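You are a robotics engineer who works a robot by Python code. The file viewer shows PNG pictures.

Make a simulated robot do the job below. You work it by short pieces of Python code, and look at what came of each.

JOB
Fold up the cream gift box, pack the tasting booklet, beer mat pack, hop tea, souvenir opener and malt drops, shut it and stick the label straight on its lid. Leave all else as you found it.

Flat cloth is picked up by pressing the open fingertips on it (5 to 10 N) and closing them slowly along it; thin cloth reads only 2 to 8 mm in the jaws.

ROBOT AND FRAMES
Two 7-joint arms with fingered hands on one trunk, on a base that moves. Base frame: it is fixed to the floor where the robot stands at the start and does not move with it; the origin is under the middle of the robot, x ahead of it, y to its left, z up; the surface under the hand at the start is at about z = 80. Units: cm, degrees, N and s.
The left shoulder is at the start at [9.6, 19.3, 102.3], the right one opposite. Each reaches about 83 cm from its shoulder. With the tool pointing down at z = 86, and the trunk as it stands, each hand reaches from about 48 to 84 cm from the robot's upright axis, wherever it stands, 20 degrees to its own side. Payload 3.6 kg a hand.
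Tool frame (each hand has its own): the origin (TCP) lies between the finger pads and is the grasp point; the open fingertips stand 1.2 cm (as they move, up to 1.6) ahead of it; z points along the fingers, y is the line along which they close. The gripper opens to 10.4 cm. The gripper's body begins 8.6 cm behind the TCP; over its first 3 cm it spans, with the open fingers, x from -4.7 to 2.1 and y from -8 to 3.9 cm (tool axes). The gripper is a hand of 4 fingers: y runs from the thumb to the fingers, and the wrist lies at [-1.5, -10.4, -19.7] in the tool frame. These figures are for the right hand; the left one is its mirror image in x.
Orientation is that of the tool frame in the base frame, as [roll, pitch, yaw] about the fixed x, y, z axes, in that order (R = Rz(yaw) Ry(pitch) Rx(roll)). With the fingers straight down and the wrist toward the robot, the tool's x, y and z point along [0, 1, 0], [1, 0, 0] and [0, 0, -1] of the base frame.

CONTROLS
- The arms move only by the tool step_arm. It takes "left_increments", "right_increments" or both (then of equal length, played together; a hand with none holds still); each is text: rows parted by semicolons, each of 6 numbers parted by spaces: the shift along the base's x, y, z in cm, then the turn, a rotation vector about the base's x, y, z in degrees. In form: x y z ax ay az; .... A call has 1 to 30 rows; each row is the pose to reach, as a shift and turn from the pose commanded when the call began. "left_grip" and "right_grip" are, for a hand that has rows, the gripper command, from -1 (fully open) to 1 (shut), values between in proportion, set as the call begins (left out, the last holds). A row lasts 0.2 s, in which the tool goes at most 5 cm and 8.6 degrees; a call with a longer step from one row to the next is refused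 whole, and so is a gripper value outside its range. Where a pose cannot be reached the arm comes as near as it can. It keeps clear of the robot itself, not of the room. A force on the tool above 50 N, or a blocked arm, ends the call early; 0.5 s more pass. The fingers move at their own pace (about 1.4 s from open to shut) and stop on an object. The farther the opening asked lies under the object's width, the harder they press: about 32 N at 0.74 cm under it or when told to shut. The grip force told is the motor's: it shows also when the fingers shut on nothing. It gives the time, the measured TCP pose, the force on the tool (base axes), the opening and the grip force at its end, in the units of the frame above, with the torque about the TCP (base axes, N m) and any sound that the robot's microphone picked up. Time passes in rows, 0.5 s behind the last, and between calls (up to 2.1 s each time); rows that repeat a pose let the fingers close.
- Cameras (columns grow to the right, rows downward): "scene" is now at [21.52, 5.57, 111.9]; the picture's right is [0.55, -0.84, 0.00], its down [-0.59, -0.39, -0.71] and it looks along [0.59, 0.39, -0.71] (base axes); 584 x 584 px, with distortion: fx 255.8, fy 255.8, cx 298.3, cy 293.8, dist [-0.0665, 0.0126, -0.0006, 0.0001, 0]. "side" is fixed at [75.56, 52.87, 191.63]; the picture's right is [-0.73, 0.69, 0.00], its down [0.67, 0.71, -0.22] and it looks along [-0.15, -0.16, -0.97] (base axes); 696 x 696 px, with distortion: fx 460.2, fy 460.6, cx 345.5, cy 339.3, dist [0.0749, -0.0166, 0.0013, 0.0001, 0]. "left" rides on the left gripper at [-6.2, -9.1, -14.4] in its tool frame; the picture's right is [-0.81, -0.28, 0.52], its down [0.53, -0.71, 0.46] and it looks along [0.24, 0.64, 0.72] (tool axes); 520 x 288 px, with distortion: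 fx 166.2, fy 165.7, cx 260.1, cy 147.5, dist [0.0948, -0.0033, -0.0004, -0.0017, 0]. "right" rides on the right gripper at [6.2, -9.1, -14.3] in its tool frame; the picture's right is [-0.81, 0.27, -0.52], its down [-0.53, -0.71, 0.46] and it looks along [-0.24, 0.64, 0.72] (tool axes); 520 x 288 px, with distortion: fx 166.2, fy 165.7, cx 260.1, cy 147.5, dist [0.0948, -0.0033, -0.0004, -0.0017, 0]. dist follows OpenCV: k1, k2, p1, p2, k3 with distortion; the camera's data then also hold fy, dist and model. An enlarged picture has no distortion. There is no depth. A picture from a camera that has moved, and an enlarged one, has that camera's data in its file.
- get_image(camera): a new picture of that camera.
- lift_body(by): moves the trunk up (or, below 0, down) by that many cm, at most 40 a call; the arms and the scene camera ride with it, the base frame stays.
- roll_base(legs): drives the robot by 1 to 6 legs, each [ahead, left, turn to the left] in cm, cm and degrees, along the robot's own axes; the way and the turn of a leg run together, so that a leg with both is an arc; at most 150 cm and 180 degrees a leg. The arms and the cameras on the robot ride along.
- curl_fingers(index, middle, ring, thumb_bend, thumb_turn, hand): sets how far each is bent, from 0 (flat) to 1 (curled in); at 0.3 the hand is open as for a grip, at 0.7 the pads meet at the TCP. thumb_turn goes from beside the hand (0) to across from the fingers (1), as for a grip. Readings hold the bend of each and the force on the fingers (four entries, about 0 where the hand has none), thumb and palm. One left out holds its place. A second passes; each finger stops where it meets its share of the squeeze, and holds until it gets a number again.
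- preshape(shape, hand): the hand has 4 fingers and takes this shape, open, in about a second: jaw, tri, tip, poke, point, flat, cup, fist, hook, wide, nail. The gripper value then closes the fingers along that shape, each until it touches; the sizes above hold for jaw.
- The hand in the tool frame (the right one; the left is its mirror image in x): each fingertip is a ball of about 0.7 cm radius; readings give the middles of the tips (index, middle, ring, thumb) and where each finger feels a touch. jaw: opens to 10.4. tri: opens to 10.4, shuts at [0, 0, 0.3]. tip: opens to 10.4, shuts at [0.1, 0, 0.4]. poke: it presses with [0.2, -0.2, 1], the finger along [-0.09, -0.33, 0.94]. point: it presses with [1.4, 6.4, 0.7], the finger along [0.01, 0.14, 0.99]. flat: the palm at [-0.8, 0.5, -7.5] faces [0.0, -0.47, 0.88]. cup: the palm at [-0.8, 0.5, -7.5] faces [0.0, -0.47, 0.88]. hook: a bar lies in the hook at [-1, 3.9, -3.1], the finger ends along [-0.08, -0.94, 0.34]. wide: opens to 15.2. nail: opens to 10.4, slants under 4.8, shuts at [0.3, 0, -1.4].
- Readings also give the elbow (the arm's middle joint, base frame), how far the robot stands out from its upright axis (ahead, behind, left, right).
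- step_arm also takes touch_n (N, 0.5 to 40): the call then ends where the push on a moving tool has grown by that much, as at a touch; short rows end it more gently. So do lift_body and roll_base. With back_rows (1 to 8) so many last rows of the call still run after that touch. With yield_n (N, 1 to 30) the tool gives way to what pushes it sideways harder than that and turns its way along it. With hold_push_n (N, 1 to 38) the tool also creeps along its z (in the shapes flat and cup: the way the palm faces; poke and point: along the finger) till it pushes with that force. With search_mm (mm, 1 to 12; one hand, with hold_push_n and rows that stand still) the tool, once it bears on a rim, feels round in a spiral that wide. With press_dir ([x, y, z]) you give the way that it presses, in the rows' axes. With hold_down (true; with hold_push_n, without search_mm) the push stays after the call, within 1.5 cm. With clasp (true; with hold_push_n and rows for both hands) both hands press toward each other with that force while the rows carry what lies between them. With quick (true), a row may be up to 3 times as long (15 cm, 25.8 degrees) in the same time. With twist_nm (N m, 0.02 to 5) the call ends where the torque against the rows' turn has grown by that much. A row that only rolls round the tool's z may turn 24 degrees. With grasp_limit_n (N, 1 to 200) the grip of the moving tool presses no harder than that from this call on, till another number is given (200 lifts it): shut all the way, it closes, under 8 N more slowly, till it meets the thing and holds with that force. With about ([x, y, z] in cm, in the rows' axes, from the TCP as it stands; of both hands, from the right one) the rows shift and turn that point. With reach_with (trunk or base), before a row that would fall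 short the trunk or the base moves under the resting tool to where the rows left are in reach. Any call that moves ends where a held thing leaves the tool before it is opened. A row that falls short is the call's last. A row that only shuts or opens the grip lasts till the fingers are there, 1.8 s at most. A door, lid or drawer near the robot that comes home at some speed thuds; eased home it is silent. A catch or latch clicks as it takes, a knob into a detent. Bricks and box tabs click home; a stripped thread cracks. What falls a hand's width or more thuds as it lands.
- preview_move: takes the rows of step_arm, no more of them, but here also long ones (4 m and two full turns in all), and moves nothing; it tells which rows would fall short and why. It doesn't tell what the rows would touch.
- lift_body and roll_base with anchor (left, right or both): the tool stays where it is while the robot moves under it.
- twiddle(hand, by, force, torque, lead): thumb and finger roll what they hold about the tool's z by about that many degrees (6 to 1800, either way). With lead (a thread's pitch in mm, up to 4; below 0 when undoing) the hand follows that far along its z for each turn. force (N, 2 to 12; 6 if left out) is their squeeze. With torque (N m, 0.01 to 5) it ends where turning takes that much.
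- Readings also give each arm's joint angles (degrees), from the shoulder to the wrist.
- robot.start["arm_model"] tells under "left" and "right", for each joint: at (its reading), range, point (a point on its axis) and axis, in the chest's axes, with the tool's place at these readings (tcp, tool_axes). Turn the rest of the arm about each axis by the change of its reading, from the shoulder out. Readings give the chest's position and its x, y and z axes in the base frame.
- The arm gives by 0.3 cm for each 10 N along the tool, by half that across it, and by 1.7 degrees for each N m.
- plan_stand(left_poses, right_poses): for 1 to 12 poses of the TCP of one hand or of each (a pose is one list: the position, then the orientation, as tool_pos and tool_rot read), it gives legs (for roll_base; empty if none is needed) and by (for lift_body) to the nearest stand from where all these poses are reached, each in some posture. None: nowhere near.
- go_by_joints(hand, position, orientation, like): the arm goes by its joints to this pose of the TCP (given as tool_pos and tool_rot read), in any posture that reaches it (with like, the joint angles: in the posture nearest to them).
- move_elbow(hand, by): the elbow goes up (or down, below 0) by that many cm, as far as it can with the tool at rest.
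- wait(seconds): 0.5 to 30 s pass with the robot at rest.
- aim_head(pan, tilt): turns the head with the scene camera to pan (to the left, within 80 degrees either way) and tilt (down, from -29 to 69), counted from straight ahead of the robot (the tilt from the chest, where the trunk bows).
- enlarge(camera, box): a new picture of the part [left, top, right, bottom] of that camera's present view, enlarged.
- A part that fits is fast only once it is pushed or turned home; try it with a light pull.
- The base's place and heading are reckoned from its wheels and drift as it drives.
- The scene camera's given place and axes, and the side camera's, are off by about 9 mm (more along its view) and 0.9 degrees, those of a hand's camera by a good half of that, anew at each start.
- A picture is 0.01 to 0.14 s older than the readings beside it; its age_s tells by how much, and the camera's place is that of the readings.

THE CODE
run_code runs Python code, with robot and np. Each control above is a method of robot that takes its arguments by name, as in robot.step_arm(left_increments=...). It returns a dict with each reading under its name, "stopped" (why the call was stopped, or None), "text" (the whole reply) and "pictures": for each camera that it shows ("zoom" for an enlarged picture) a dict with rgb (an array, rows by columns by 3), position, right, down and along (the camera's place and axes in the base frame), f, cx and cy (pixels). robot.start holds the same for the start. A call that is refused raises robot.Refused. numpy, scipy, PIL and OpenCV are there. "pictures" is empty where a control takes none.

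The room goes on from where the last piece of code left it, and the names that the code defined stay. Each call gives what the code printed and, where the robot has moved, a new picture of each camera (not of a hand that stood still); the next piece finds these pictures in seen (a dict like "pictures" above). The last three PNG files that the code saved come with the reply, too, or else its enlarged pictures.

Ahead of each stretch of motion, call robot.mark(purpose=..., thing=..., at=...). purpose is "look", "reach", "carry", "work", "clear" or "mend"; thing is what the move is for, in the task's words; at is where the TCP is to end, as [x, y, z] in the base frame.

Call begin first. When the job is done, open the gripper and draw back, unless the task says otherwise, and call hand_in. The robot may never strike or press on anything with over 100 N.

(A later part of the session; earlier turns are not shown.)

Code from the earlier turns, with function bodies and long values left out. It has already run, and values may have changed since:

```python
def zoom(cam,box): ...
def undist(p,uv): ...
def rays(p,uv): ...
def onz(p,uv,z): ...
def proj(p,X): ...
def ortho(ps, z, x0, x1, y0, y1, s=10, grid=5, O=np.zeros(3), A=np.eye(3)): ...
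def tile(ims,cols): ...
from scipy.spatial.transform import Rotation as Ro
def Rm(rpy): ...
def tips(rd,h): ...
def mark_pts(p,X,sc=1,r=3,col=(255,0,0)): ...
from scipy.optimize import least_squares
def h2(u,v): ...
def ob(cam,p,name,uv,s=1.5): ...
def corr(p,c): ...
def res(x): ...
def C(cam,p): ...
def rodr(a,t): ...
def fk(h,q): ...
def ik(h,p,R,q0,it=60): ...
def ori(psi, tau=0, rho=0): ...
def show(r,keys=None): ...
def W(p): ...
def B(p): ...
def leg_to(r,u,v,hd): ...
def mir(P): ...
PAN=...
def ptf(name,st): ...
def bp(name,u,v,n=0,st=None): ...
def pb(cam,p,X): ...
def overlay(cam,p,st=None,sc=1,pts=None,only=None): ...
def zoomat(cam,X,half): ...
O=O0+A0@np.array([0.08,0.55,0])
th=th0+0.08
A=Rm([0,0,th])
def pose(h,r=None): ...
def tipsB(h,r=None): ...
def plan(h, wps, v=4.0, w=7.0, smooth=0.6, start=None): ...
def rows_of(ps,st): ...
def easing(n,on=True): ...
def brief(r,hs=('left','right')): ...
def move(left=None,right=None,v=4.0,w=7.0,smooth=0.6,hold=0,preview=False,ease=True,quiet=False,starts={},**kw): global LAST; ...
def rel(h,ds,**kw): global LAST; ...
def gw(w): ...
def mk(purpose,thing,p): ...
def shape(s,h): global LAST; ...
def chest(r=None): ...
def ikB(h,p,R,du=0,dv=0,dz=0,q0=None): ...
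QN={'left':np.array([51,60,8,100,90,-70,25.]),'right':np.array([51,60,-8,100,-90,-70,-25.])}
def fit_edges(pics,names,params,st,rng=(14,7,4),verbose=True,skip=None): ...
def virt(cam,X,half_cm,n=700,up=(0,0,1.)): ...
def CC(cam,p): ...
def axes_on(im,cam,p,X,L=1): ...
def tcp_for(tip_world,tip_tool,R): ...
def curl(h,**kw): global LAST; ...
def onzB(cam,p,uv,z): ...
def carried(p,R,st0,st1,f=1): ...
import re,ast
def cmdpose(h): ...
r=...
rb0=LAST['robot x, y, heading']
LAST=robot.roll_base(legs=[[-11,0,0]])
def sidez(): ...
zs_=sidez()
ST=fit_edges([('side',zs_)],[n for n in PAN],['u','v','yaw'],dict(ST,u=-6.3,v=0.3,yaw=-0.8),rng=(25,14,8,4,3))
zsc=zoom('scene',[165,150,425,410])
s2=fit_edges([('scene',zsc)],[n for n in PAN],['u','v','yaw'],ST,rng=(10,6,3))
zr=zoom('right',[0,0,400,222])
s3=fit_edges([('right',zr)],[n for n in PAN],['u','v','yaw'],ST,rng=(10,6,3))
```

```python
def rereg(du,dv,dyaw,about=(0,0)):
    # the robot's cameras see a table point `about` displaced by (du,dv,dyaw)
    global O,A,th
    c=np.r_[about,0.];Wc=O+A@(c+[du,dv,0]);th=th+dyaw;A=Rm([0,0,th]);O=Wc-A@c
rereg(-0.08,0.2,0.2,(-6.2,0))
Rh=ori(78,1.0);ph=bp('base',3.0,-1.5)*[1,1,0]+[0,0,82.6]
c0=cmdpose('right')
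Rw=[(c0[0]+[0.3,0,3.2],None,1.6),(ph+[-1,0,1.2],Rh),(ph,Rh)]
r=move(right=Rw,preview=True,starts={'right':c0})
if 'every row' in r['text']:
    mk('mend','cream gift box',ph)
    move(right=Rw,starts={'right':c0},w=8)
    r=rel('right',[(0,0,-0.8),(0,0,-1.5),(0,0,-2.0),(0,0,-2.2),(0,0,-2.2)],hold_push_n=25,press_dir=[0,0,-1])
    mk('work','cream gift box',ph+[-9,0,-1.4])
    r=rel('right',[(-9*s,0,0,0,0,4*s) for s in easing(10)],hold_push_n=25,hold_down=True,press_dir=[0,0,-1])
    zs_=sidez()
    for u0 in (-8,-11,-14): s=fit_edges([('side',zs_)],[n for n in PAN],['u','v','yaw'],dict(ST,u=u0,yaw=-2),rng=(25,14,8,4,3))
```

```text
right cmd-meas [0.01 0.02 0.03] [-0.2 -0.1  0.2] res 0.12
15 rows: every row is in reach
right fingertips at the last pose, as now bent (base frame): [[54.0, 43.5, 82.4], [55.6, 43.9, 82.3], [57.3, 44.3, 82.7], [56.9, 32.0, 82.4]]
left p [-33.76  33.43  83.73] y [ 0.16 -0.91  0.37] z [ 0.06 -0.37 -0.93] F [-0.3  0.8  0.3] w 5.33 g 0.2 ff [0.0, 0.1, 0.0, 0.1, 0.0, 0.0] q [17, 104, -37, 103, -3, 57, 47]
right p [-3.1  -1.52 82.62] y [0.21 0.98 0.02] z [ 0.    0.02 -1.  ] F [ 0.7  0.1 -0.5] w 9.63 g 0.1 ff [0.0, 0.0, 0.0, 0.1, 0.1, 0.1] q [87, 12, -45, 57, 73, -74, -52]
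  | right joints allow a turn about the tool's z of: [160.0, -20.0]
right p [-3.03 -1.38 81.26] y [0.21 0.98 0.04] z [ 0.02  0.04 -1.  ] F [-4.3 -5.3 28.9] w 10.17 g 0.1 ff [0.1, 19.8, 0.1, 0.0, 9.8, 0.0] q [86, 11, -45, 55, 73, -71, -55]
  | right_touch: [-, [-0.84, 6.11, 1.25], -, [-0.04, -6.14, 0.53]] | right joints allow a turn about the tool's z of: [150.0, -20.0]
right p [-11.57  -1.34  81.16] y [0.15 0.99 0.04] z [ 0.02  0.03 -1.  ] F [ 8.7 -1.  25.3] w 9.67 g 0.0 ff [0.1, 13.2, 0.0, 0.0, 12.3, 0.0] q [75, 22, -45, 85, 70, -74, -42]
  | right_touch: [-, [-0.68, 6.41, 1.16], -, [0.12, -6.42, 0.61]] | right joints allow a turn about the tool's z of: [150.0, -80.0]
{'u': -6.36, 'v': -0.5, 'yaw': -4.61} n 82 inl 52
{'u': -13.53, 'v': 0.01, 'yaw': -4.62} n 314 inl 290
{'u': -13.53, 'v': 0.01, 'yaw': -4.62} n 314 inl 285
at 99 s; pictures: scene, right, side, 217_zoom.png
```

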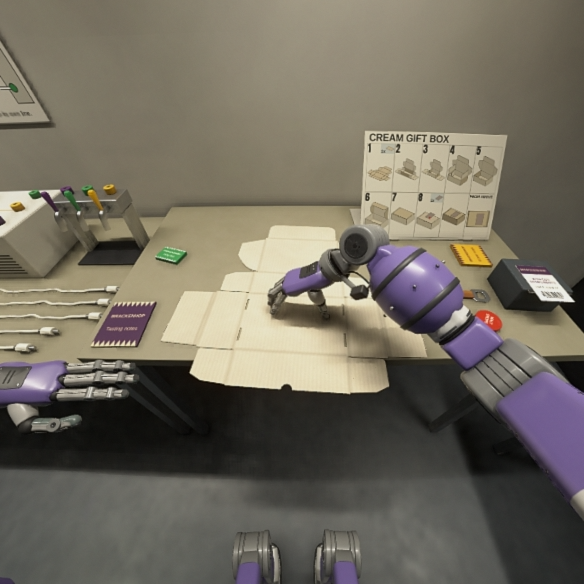

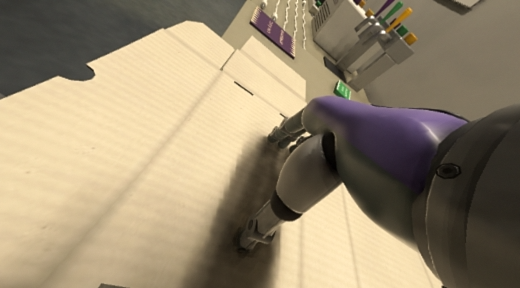

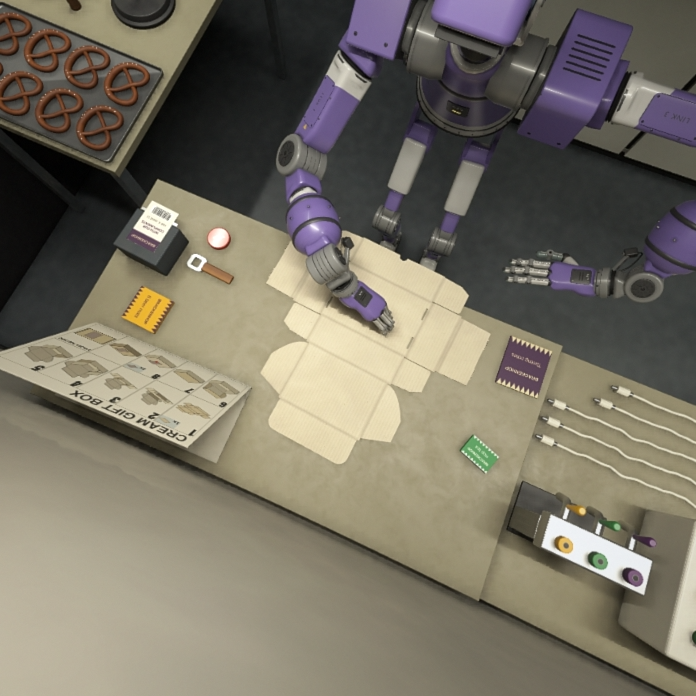

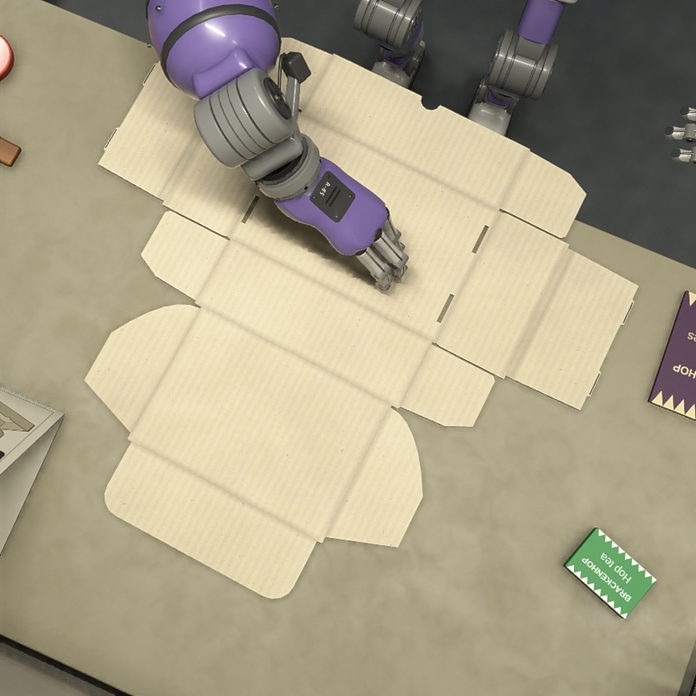

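```python
ST=s
FR=np.array([3.17,9.83,-2.37])
def wall_pt(name,ub,v,n,ang,st=None):
    return bp(name,ub,v,n,dict(st or ST,**{name:ang}))
Rf=ori(-78+ST['yaw'],33)
def fw(a,r_=6.0,v=10.2): return tcp_for(wall_pt('F',-7.85-r_,v,-0.95,a),FR,Rf)
p0=fw(0)
Lw=[(p0+[-2,13,2],Rf),(p0+[-0.8,9,-2.2],Rf),(p0+[0,0,-1.6],Rf,3)]
arc=[(fw(a),Rf,1.3) for a in range(0,111,10)]
r=move(left=Lw+arc,preview=True)
if 'every row' in r['text']:
    mk('reach','cream gift box',Lw[-1][0])
    move(left=Lw)
    print(tipsB('left'))
    v_=virt('scene',wall_pt('F',-13,12,0,0),14,800);overlay('scene',v_,pts=tipsB('left')).save('a.png')
```

```text
19 rows: every row is in reach
left fingertips at the last pose, as now bent (base frame): [[32.3, 40.7, 86.3], [34.8, 41.0, 86.5], [36.3, 42.8, 86.4], [26.7, 44.2, 85.6]]
left p [-30.52  17.55  70.42] y [ 0.11 -0.83  0.54] z [ 0.07 -0.54 -0.84] F [-0.   0.4  0. ] w 5.14 g 0.1 ff [0.1, 0.0, 0.1, 0.0, 0.1, 0.0] q [31, 58, -37, 91, -43, 55, 68]
right p [-11.76  -1.35  81.21] y [0.14 0.99 0.04] z [ 0.02  0.04 -1.  ] F [ 4.9 -0.4 25.6] w 9.96 g 0.0 ff [0.0, 14.1, 0.1, 0.0, 12.0, 0.0] q [75, 22, -45, 85, 70, -74, -42]
  | right_touch: [-, [-0.69, 6.19, 1.12], -, [-0.07, -6.03, 0.69]] | left joints allow a turn about the tool's z of: [220.0, -220.0]
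[[-30.83779145  10.77010905  77.66974233]
 [-28.39715505   9.99789276  77.85514996]
 [-26.46901972  11.06440341  77.75590709]
 [-34.58450831  16.13898983  76.97942941]]
at 102 s; pictures: scene, left, side, a.png
```

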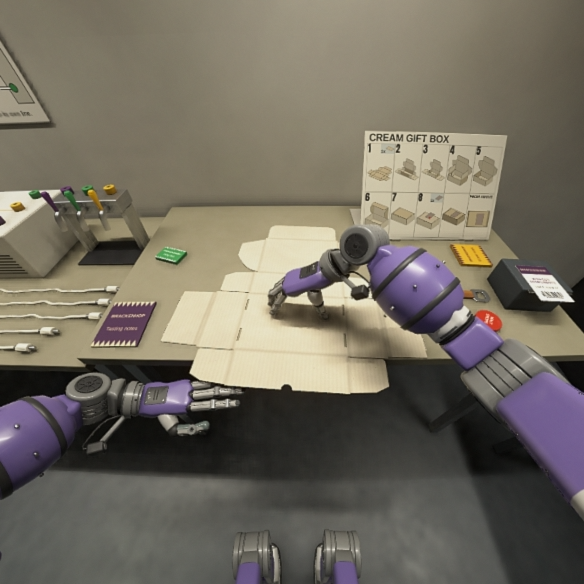

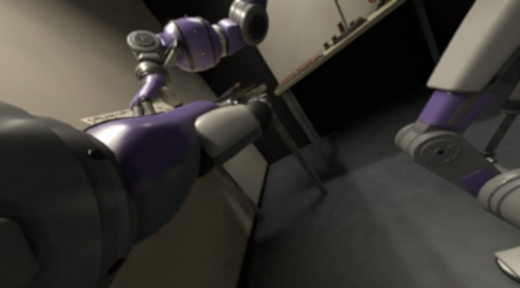

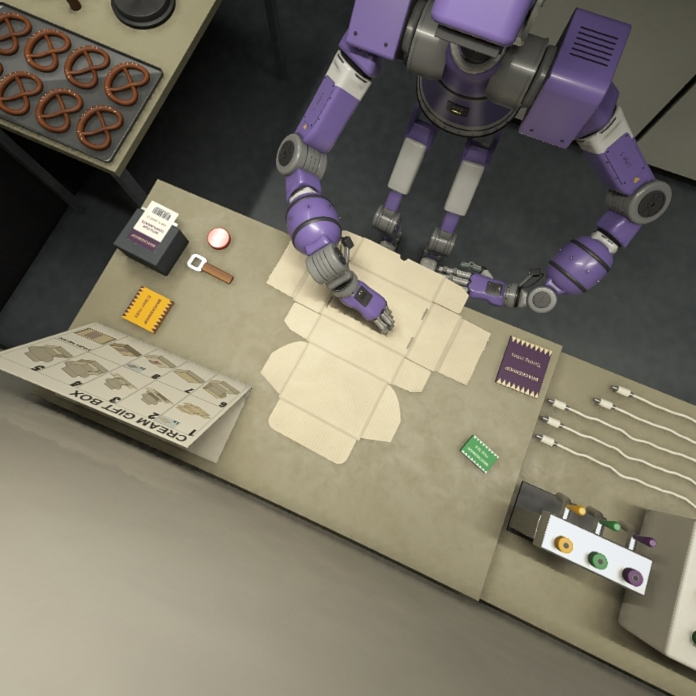

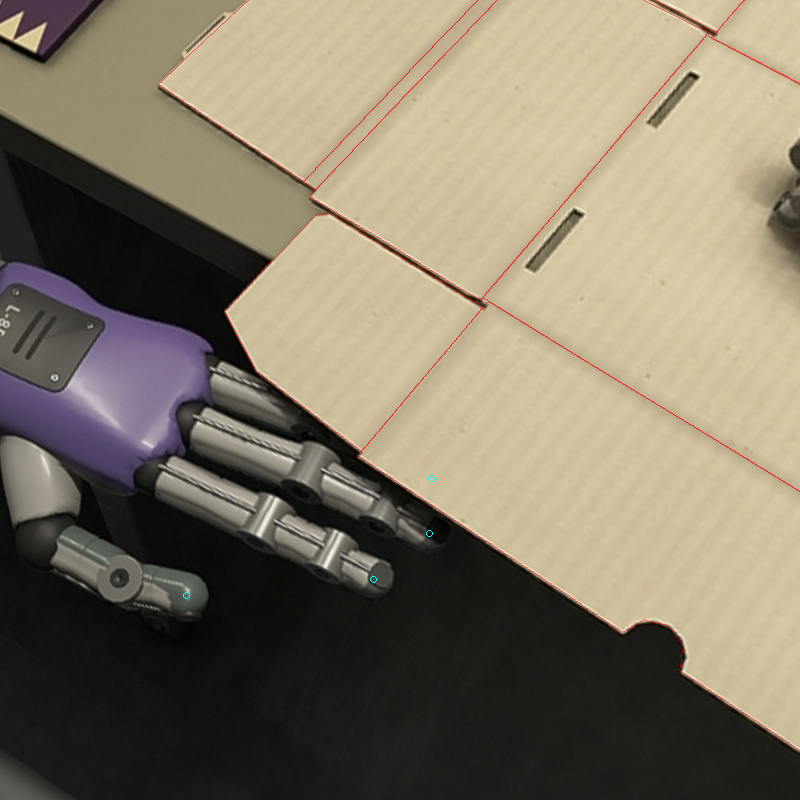

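```python
mk('work','cream gift box',arc[-1][0])
move(left=arc,smooth=0.3,hold=3)
print(tipsB('left'),LAST['left_fingertips'])
zsc=zoom('scene',[165,230,365,430]);zs_=sidez()
s=dict(ST,F=108)
tile([overlay('scene',zsc,s,sc=1.4,pts=tipsB('left')),overlay('side',zs_,s,sc=1.2)],2).save('a.png')
```

```text
left p [-23.53  17.28  78.83] y [ 0.09 -0.83  0.55] z [ 0.07 -0.54 -0.84] F [-4.3  0.9 -1.3] w 5.14 g 2.2 ff [0.0, 0.1, 3.7, 0.0, 0.1, 0.0] q [46, 60, -38, 94, -46, 58, 84]
right p [-11.8   -1.34  81.22] y [0.15 0.99 0.03] z [ 0.02  0.03 -1.  ] F [ 4.9 -0.  26. ] w 10.06 g 0.2 ff [0.1, 13.5, 0.0, 0.0, 12.3, 0.0] q [75, 22, -45, 85, 70, -74, -42]
  | left_mean force: [-4.1, -1.55, -1.9] | left_touch: [-, -, [3.18, 9.41, -1.98], -] | right_mean force: [4.69, 2.15, 26.03] | right_touch: [-, [-0.9, 6.17, 1.2], -, [0.11, -6.01, 0.66]] | left joints allow a turn about the tool's z of: [360.0, -50.0]
[[-23.9919766   10.51475649  86.08292473]
 [-21.61189238   9.60965605  86.14368909]
 [-20.12145363  10.9271834   85.66190697]
 [-27.67824953  15.94314233  85.13951648]] [[-1.2, 9.55, -2.44], [1.06, 10.56, -1.84], [2.69, 9.34, -2.05], [-4.24, 4.17, -4.84]]
at 105 s; pictures: scene, left, side, a.png
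```

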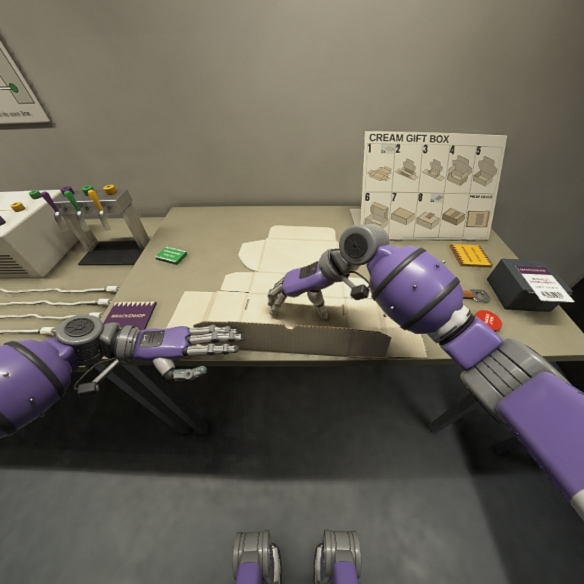

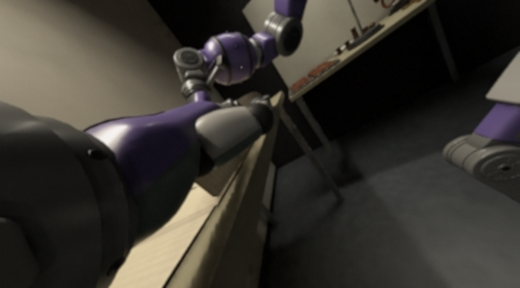

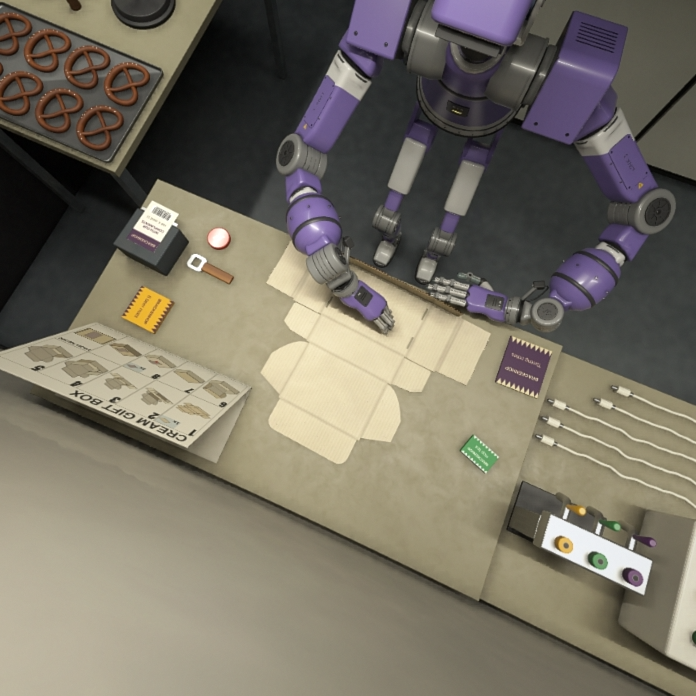

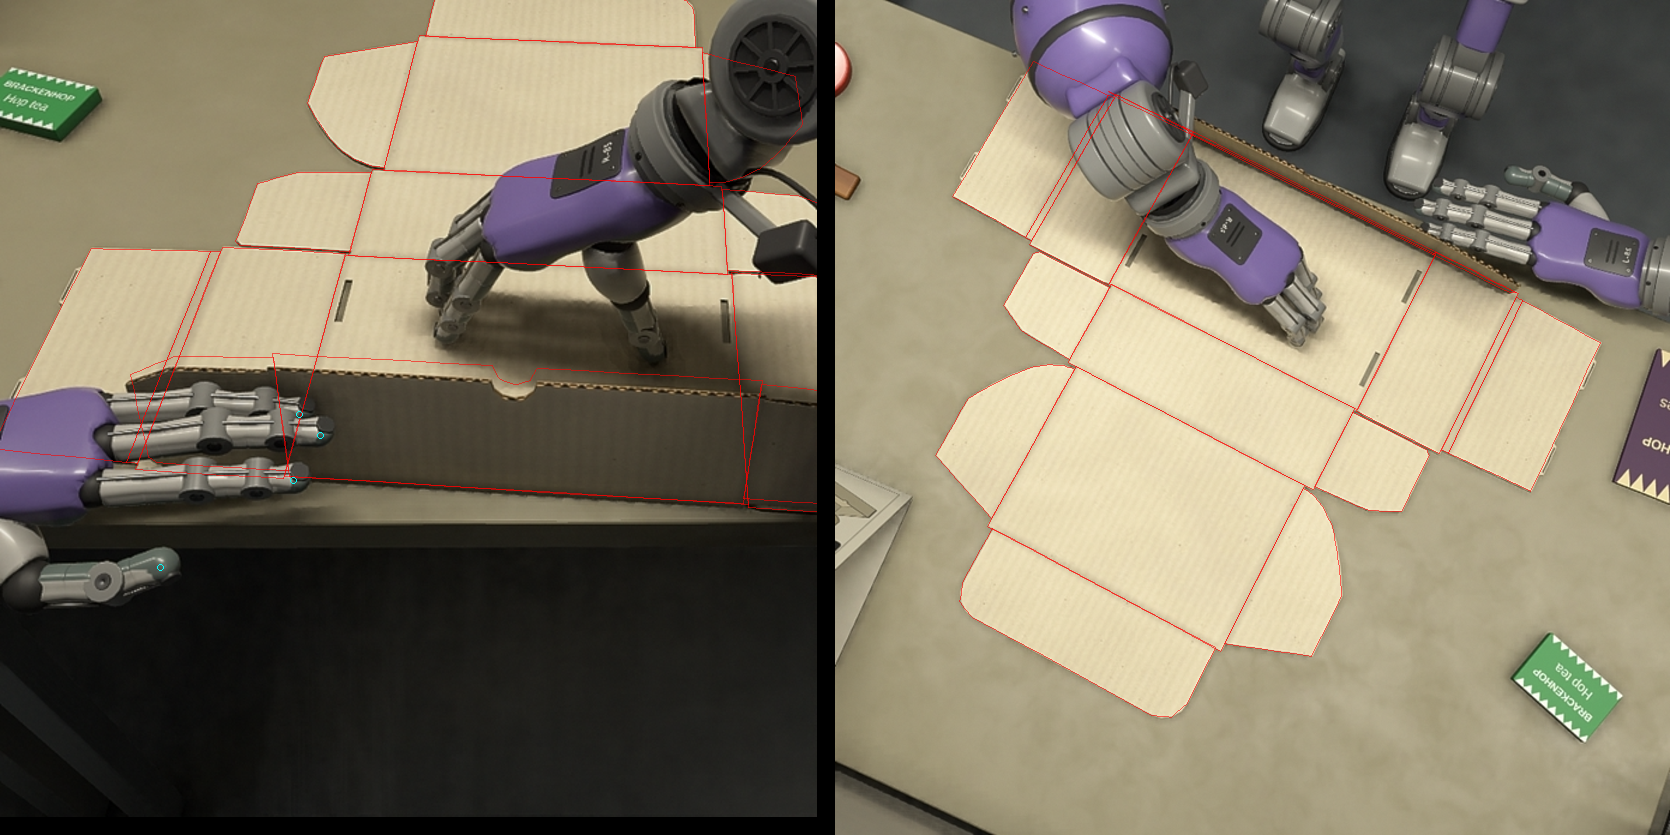

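```python
s1=fit_edges([('scene',zsc),('side',zs_)],['F','eFR'],['F'],dict(ST,F=100),rng=(10,6,3))
move(left=[(fw(a),Rf,1.5) for a in (95,80,65,55)],smooth=0.3)
zsc=zoom('scene',[165,230,365,430]);zs_=sidez()
for a in (65,75,85): s2=fit_edges([('scene',zsc),('side',zs_)],['F','eFR'],['F'],dict(ST,F=a),rng=(14,8,3))
tile([overlay('scene',zsc,s2,sc=1.4,pts=tipsB('left')),overlay('side',zs_,s2,sc=1.2)],2).save('a.png')
```

```text
{'F': 100.32} n 64 inl 50
left p [-28.76  17.8   77.44] y [ 0.12 -0.83  0.55] z [ 0.08 -0.54 -0.84] F [ 0.8  0.3 -0.4] w 5.14 g 0.1 ff [0.0, 0.0, 0.0, 0.0, 0.0, 0.1] q [33, 66, -35, 101, -40, 52, 77]
right p [-11.78  -1.34  81.23] y [0.15 0.99 0.03] z [ 0.02  0.03 -1.  ] F [ 5.7 -0.5 26.8] w 9.66 g 0.0 ff [0.0, 13.8, 0.0, 0.0, 12.6, 0.0] q [75, 22, -45, 85, 70, -75, -42]
  | right_touch: [-, [-0.84, 6.23, 1.09], -, [0.22, -6.41, 0.63]] | left joints allow a turn about the tool's z of: [240.0, -210.0]
{'F': 65.43} n 74 inl 68
{'F': 65.45} n 74 inl 68
{'F': 92.81} n 18 inl 8
at 107 s; pictures: scene, right, left, side, a.png
```

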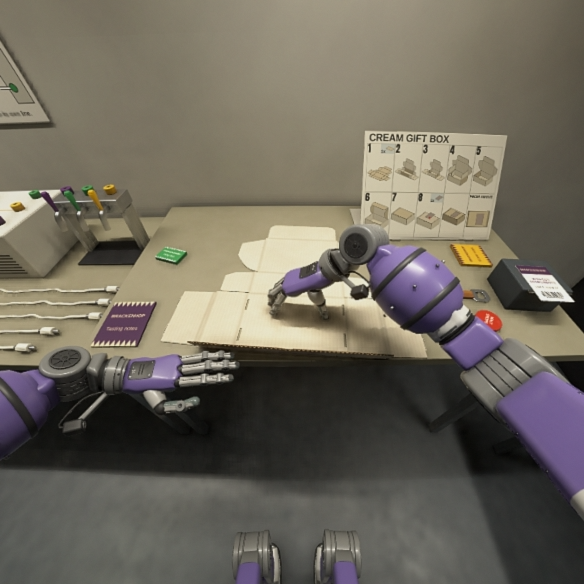

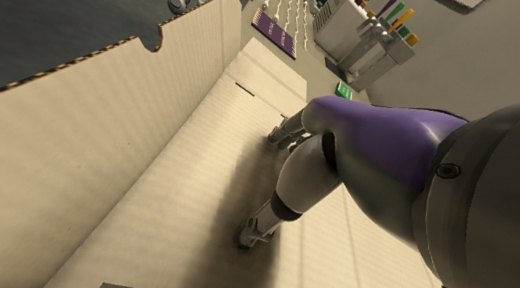

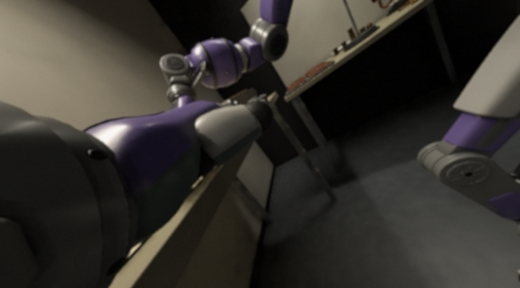

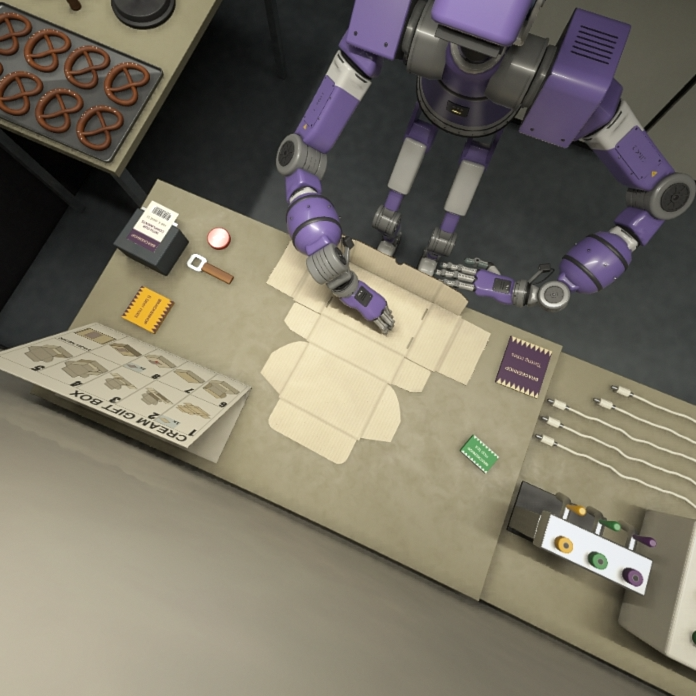

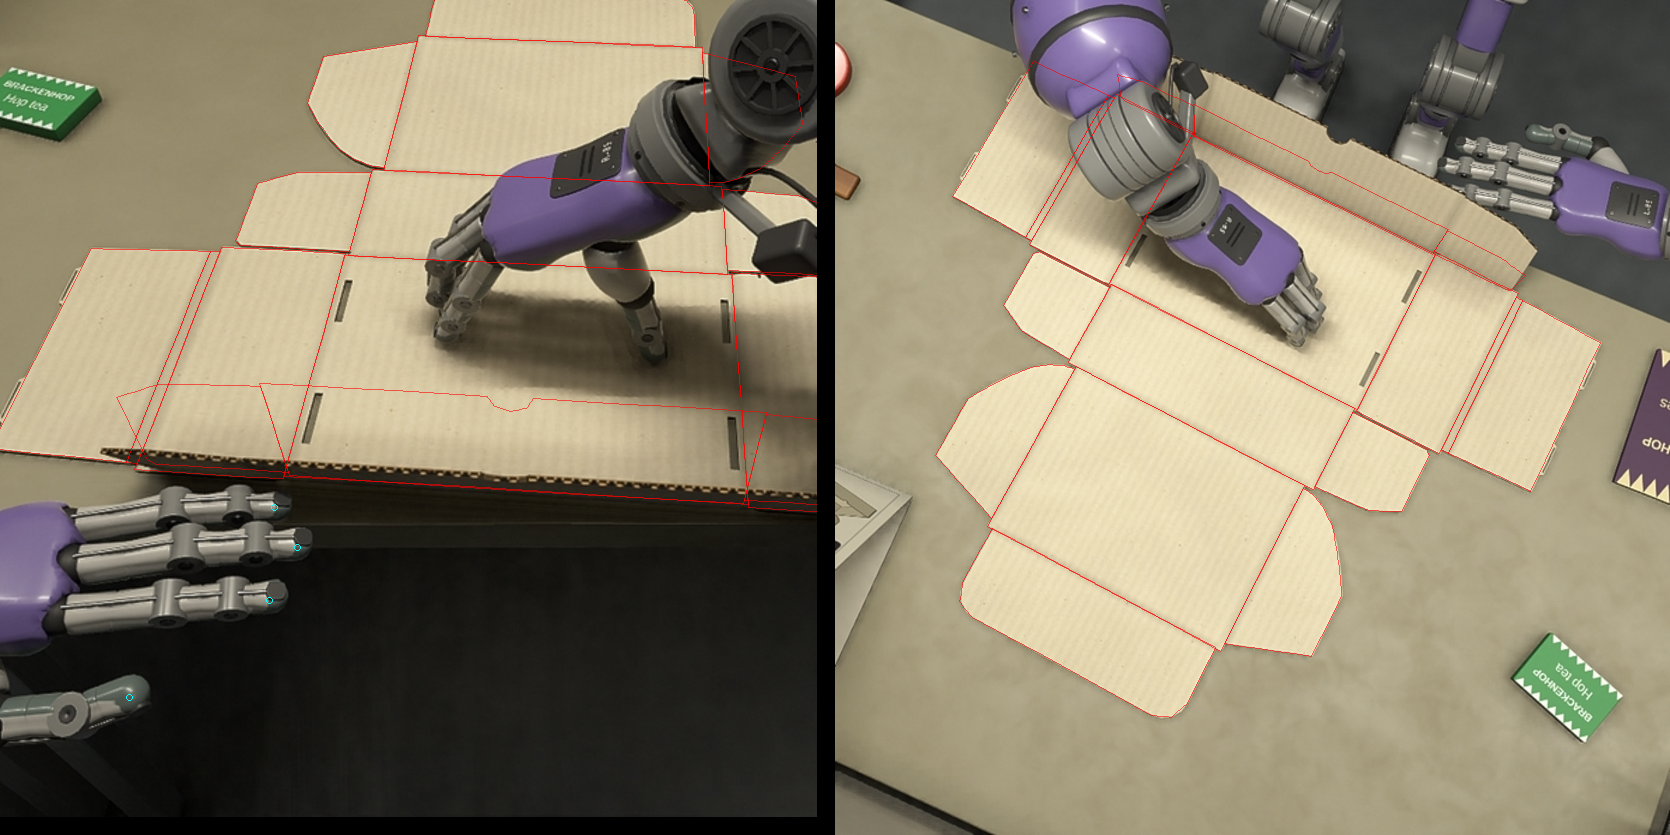

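```python
ST['F']=65.4
mk('work','cream gift box',fw(137))
move(left=[(fw(a),Rf,1.6) for a in (65,80,95,110,125,137)],smooth=0.3,hold=2)
zsc=zoom('scene',[165,230,365,430]);zs_=sidez()
def scan(pics,names,key,angs,st=None,rng=(10,6,3)):
    best=None
    for a in angs:
        import io,contextlib
        b=io.StringIO()
        try:
            with contextlib.redirect_stdout(b): s=fit_edges(pics,names,[key],dict(st or ST,**{key:a}),rng=rng)
        except Exception as ex: continue
        inl=int(b.getvalue().split()[-1])
        if best is None or inl>best[0]: best=(inl,s)
    print(key,round(best[1][key],1),'inliers',best[0]);return best[1]
s1=scan([('scene',zsc),('side',zs_)],['F','eFR'],'F',(115,122,129,136))
move(left=[(fw(a),Rf,1.8) for a in (125,110,95,80,72)],smooth=0.3)
zsc=zoom('scene',[165,230,365,430]);zs_=sidez()
s2=scan([('scene',zsc),('side',zs_)],['F','eFR'],'F',(76,83,90,97,104))
tile([overlay('scene',zsc,s2,sc=1.4,pts=tipsB('left')),overlay('side',zs_,s2,sc=1.2)],2).save('a.png')
```

```text
left p [-20.95  17.04  77.59] y [ 0.09 -0.83  0.55] z [ 0.07 -0.54 -0.84] F [-5.8  1.4  0.4] w 5.31 g 2.4 ff [0.1, 0.1, 4.9, 0.1, 0.0, 0.1] q [50, 54, -40, 86, -48, 61, 83]
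right p [-11.8   -1.33  81.23] y [0.15 0.99 0.03] z [ 0.02  0.03 -1.  ] F [ 6.2  0.2 26.4] w 9.38 g 0.0 ff [0.0, 13.5, 0.1, 0.1, 12.1, 0.0] q [75, 22, -45, 85, 70, -74, -42]
  | left_mean force: [-6.33, -0.15, 0.75] | left_touch: [-, -, [3.04, 9.53, -2.11], -] | right_mean force: [4.7, 2.31, 25.53] | right_touch: [-, [-0.77, 6.15, 1.12], -, [0.3, -6.63, 0.72]] | left joints allow a turn about the tool's z of: [360.0, -50.0]
F 126.5 inliers 61
left p [-27.04  17.47  78.38] y [ 0.12 -0.83  0.54] z [ 0.07 -0.53 -0.84] F [1.  0.3 0.8] w 5.15 g 0.1 ff [0.0, 0.1, 0.0, 0.0, 0.0, 0.0] q [38, 65, -37, 100, -42, 53, 81]
right p [-11.8   -1.33  81.21] y [0.15 0.99 0.03] z [ 0.02  0.03 -1.  ] F [ 4.2 -0.3 26.6] w 9.33 g 0.0 ff [0.0, 12.9, 0.0, 0.1, 13.0, 0.1] q [75, 22, -45, 85, 70, -75, -42]
  | right_touch: [-, [-0.82, 6.16, 1.11], -, [0.29, -6.68, 0.8]] | left joints allow a turn about the tool's z of: [310.0, -200.0]
F 89.0 inliers 63
at 111 s; pictures: scene, right, left, side, a.png
```

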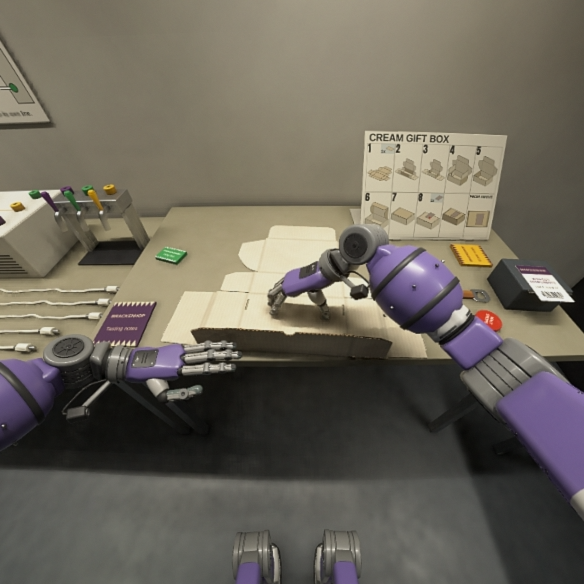

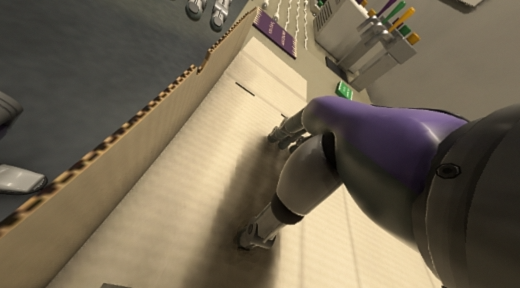

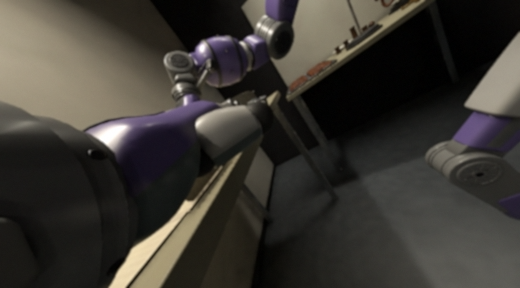

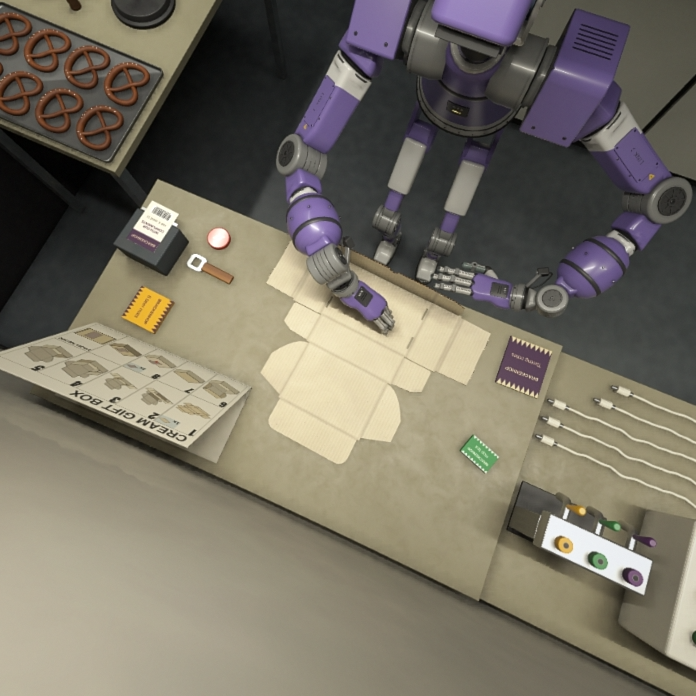

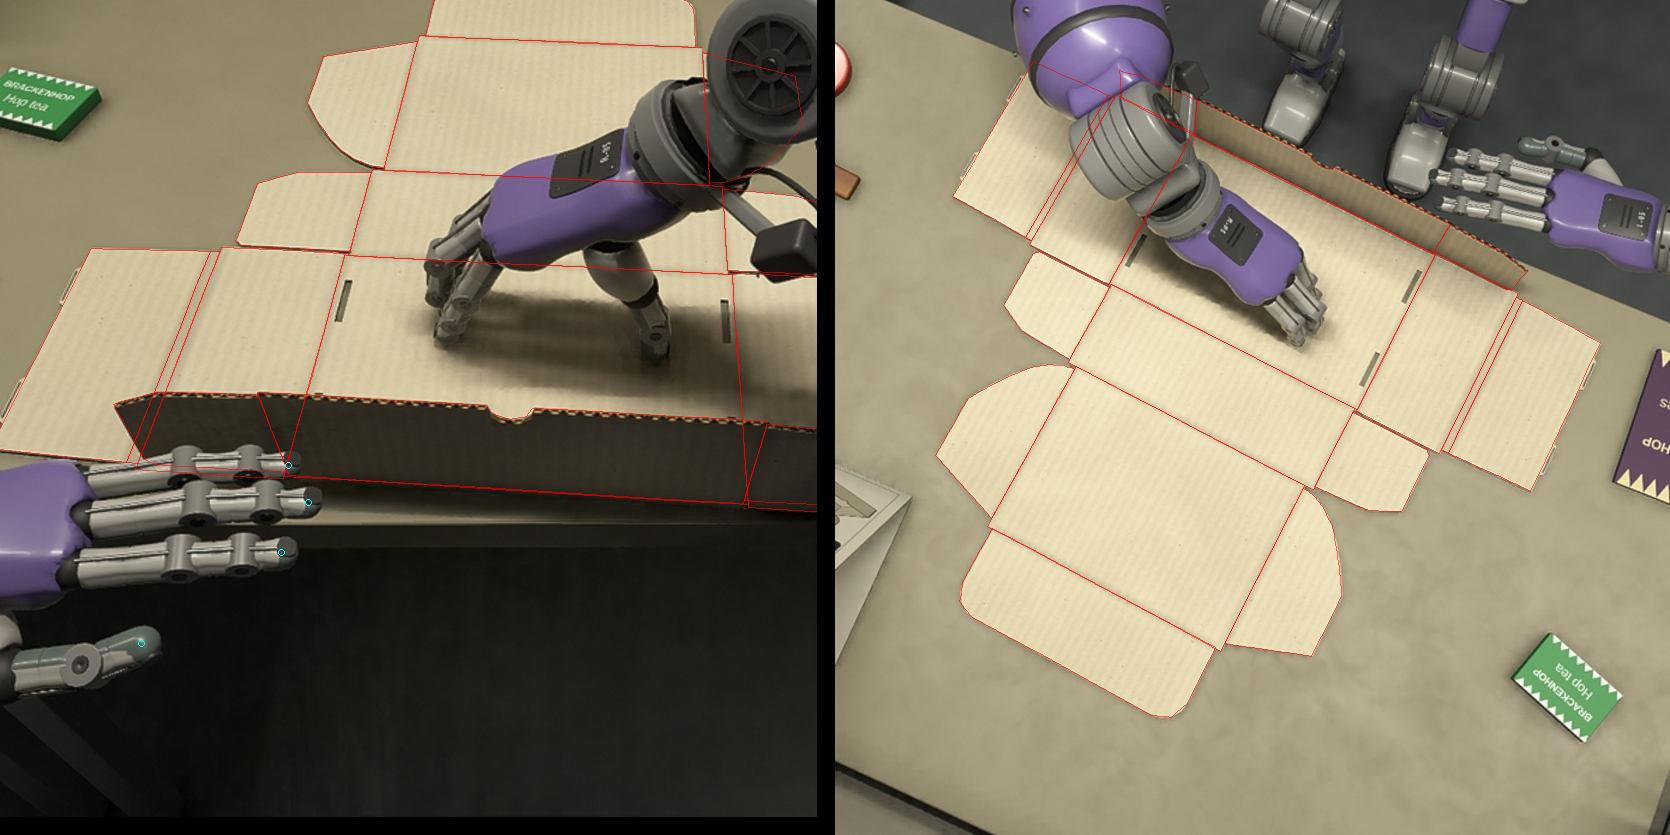

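```python
ST['F']=89
FI=np.array([-1.2,9.55,-2.44])
c0=cmdpose('right')
RB=ori(-85,6)
pl,Rl=pose('left')
Lw=[(pl+[-1,8,1],None),(pl+[0,14,4],ori(-83,25)),(tcp_for((-5.5,25,89.5),FI,RB),RB)]
Rd=ori(86.2,0)
Rw=[(c0[0]+[0,0,2.5],None,1.5),((-14.5,3.2,87.2),Rd),((-17,3.2,87.2),Rd)]
r=move(left=Lw,right=Rw,preview=True,starts={'right':c0})
if 'every row' in r['text']:
    mk('reach','cream gift box',Rw[-1][0])
    move(left=Lw,right=Rw,starts={'right':c0},right_grip=-1)
    print(tipsB('right'))
    mk('work','cream gift box',(-25.6,3.2,87.2))
    move(right=[((-25.6,3.2,87.2),Rd)],v=1.2)
    zs_=sidez()
    ST=fit_edges([('side',zs_)],[n for n in PAN if n not in('F','eFL','eFR')],['u','v','yaw'],dict(ST,u=-18.4,yaw=-1),rng=(25,14,8,4,3))
    overlay('side',zs_,sc=1.3).save('a.png')
```

```text
right cmd-meas [-0.36 -0.2  -1.55] [-0.9  0.3  0.1] res 0.06
11 rows: left hand would fall short: row 11 (row 11: the arm is stretched; short by 0.6 cm and 0.0 degrees; the last pose is in reach with the trunk moved by -5.0 cm; with reach_with the robot looks for a place from which the rows are in reach)
left fingertips at the last pose, as now bent (base frame): [[43.2, 61.3, 89.5], [45.7, 61.5, 89.1], [47.2, 63.3, 89.4], [37.6, 64.6, 91.4]]
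right fingertips at the last pose, as now bent (base frame): [[38.7, 42.1, 86.9], [40.3, 42.7, 86.8], [41.9, 43.4, 87.2], [43.3, 31.1, 87.2]]
at 114 s; pictures: scene, side
```

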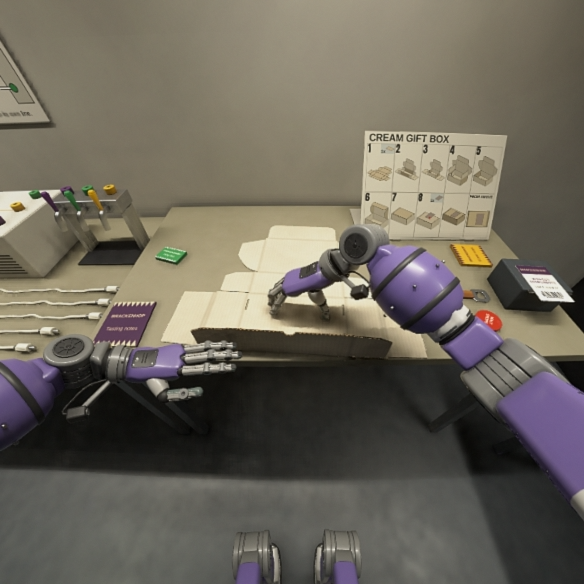

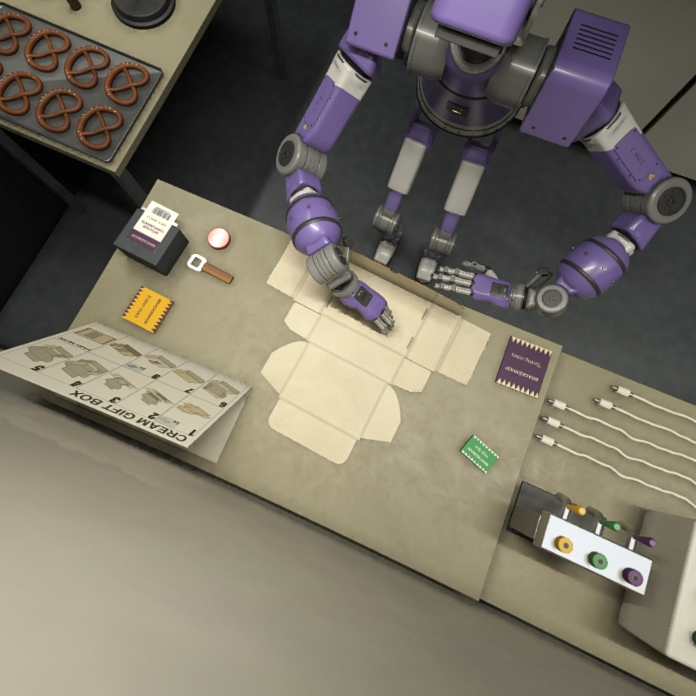

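```python
SP=dict(ST,u=-18.5,v=0,yaw=-0.45)
def bw(a,psi,tau,r_=5.6,v=10.0,st=None):
    R=ori(psi,tau); return tcp_for(wall_pt('K',7.85+r_,v,-0.95,a,st or SP),FI,R),R
tests=[('left',)+(tcp_for((-5.2,22,83),FI,ori(-80,6)),ori(-80,6)),('left',)+bw(30,-80,6),('left',)+bw(60,-86,6),('left',)+bw(90,-92,6),('left',)+bw(135,-95,6),
 ('right',(-25.6,3.2,87.2),Rd),('right',tcp_for((-25.5,-22,81),FI*[-1,1,1],ori(90,10)),ori(90,10)),('right',tcp_for((-20,-3,81),FI*[-1,1,1],ori(90,12)),ori(90,12)),
 ('left',tcp_for((-25,21,78),FR,ori(-70,30)),ori(-70,30)),('left',(-18.5,12,83),ori(-90,0)),('left',(-23,15,84),ori(-45,0))]
for dz,du in ((0,0),(0,3),(-5,1),(-5,3),(-9,1.7)):
    out=[]
    for h,p,R in tests:
        q,e,mg,pts=ikB(h,p,R,du,0,dz); out.append('%4d(%3d)'%(mg,q[3]) if e<0.3 else '   X%2d   '%min(e,99))
    print(dz,du,' '.join(out))
print(chest()[0])
```

```text
0 0   27( 31)   36( 56)   33( 57)   30( 60)   32( 71)    0(118)    X29       X 2      36( 89)   39(101)   13(130)
0 3   30( 50)   38( 68)   34( 69)   32( 72)   33( 81)    5(124)    X35       X 3      36( 93)   34(109)    7(136)
-5 1   27( 47)   35( 66)   32( 66)   30( 69)   31( 79)    X 0       X85       X 6      37(100)   36(107)    8(135)
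-5 3   28( 56)   36( 74)   33( 74)   31( 76)   32( 85)    1(126)    X32       X 7      36(102)   31(112)    4(139)
-9 1.7   26( 54)   34( 72)   31( 71)   29( 73)   30( 83)    X 1       X29       X 9      36(107)   33(110)    5(138)
[-59.37325763  -0.23255929 115.76      ]
at 114 s; pictures: none, as the robot has not moved
```

```python
QN['right']=np.array([70,30,-45,90,60,-70,-20.]);QN['left']=np.array([70,30,-45,90,60,-70,-20.])
for q0 in (QN['right'],np.array([45,60,-38,94,-45,55,80.])):
    out=[]
    for h,p,R in tests:
        q,e,mg,pts=ikB(h,p,R,q0=q0); out.append('%4d(%3d)'%(mg,q[3]) if e<0.3 else '   X%2d   '%min(e,99))
    print(' '.join(out))
RB=ori(-78,6)
Lw=[(pl+[-1,8,1],None),(pl+[0,14,4],ori(-80,25)),(tcp_for((-6,25,89.5),FI,RB),RB)]
r=move(left=Lw,right=Rw,preview=True,starts={'right':c0})
if 'every row' in r['text']:
    mk('reach','cream gift box',Rw[-1][0])
    move(left=Lw,right=Rw,starts={'right':c0},right_grip=-1)
    print(tipsB('right'))
    mk('work','cream gift box',(-25.6,3.2,87.2))
    move(right=[((-25.6,3.2,87.2),Rd)],v=1.2)
    zs_=sidez()
    ST=fit_edges([('side',zs_)],[n for n in PAN if n not in('F','eFL','eFR')],['u','v','yaw'],dict(ST,u=-18.4,yaw=-1),rng=(25,14,8,4,3))
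    overlay('side',zs_,sc=1.3).save('a.png')
```

```text
28( 31)   39( 56)   34( 57)   32( 60)   33( 71)   25(118)   37( 87)   46( 91)   41( 89)   41(101)   13(130)
  29( 31)   47( 56)   42( 57)   39( 60)   40( 71)   12(118)   46( 87)   52( 91)   54( 89)   41(101)   13(130)
10 rows: every row is in reach
left fingertips at the last pose, as now bent (base frame): [[42.7, 61.1, 89.5], [45.2, 61.6, 89.1], [46.4, 63.6, 89.4], [37.1, 63.9, 91.5]]
right fingertips at the last pose, as now bent (base frame): [[38.7, 42.1, 86.9], [40.3, 42.7, 86.8], [41.9, 43.4, 87.2], [43.3, 31.1, 87.2]]
left p [-6.95 34.08 86.17] y [ 0.21 -0.97  0.1 ] z [ 0.02 -0.1  -0.99] F [ 0.  -0.7 -0.5] w 5.15 g 0.0 ff [0.0, 0.0, 0.1, 0.0, 0.0, 0.0] q [91, 46, -45, 45, -77, 89, 94]
right p [-17.1    3.1   87.08] y [ 0.07  1.   -0.  ] z [-0.01 -0.   -1.  ] F [-0.   0.4  0. ] w 10.23 g 0.1 ff [0.0, 0.0, 0.1, 0.0, 0.0, 0.0] q [78, 19, -48, 97, 70, -83, -29]
  | left joints allow a turn about the tool's z of: [10.0, -50.0] | right joints allow a turn about the tool's z of: [100.0, -150.0]
[[-17.32269428   9.0421234   86.78714288]
 [-15.58572804   8.95750707  86.6758398 ]
 [-13.86108346   8.90457282  87.02469367]
 [-17.5006643   -2.96187752  86.96060325]]
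left p [-6.91 34.04 86.16] y [ 0.21 -0.97  0.11] z [ 0.02 -0.11 -0.99] F [ 0.5  0.4 -0.8] w 5.1 g 0.2 ff [0.0, 0.1, 0.0, 0.1, 0.0, 0.0] q [91, 46, -45, 45, -77, 89, 94]
right p [-25.51   3.15  87.44] y [ 0.07  1.   -0.  ] z [-0. -0. -1.] F [ 1.1 -0.3 -0.6] w 10.23 g 0.2 ff [0.1, 0.0, 0.0, 0.0, 0.3, 0.0] q [71, 24, -49, 118, 65, -85, -16]
  | right joints allow a turn about the tool's z of: [80.0, -180.0]
{'u': -17.57, 'v': 0.35, 'yaw': -1.48} n 258 inl 234
at 121 s; pictures: scene, right, left, side, a.png
```

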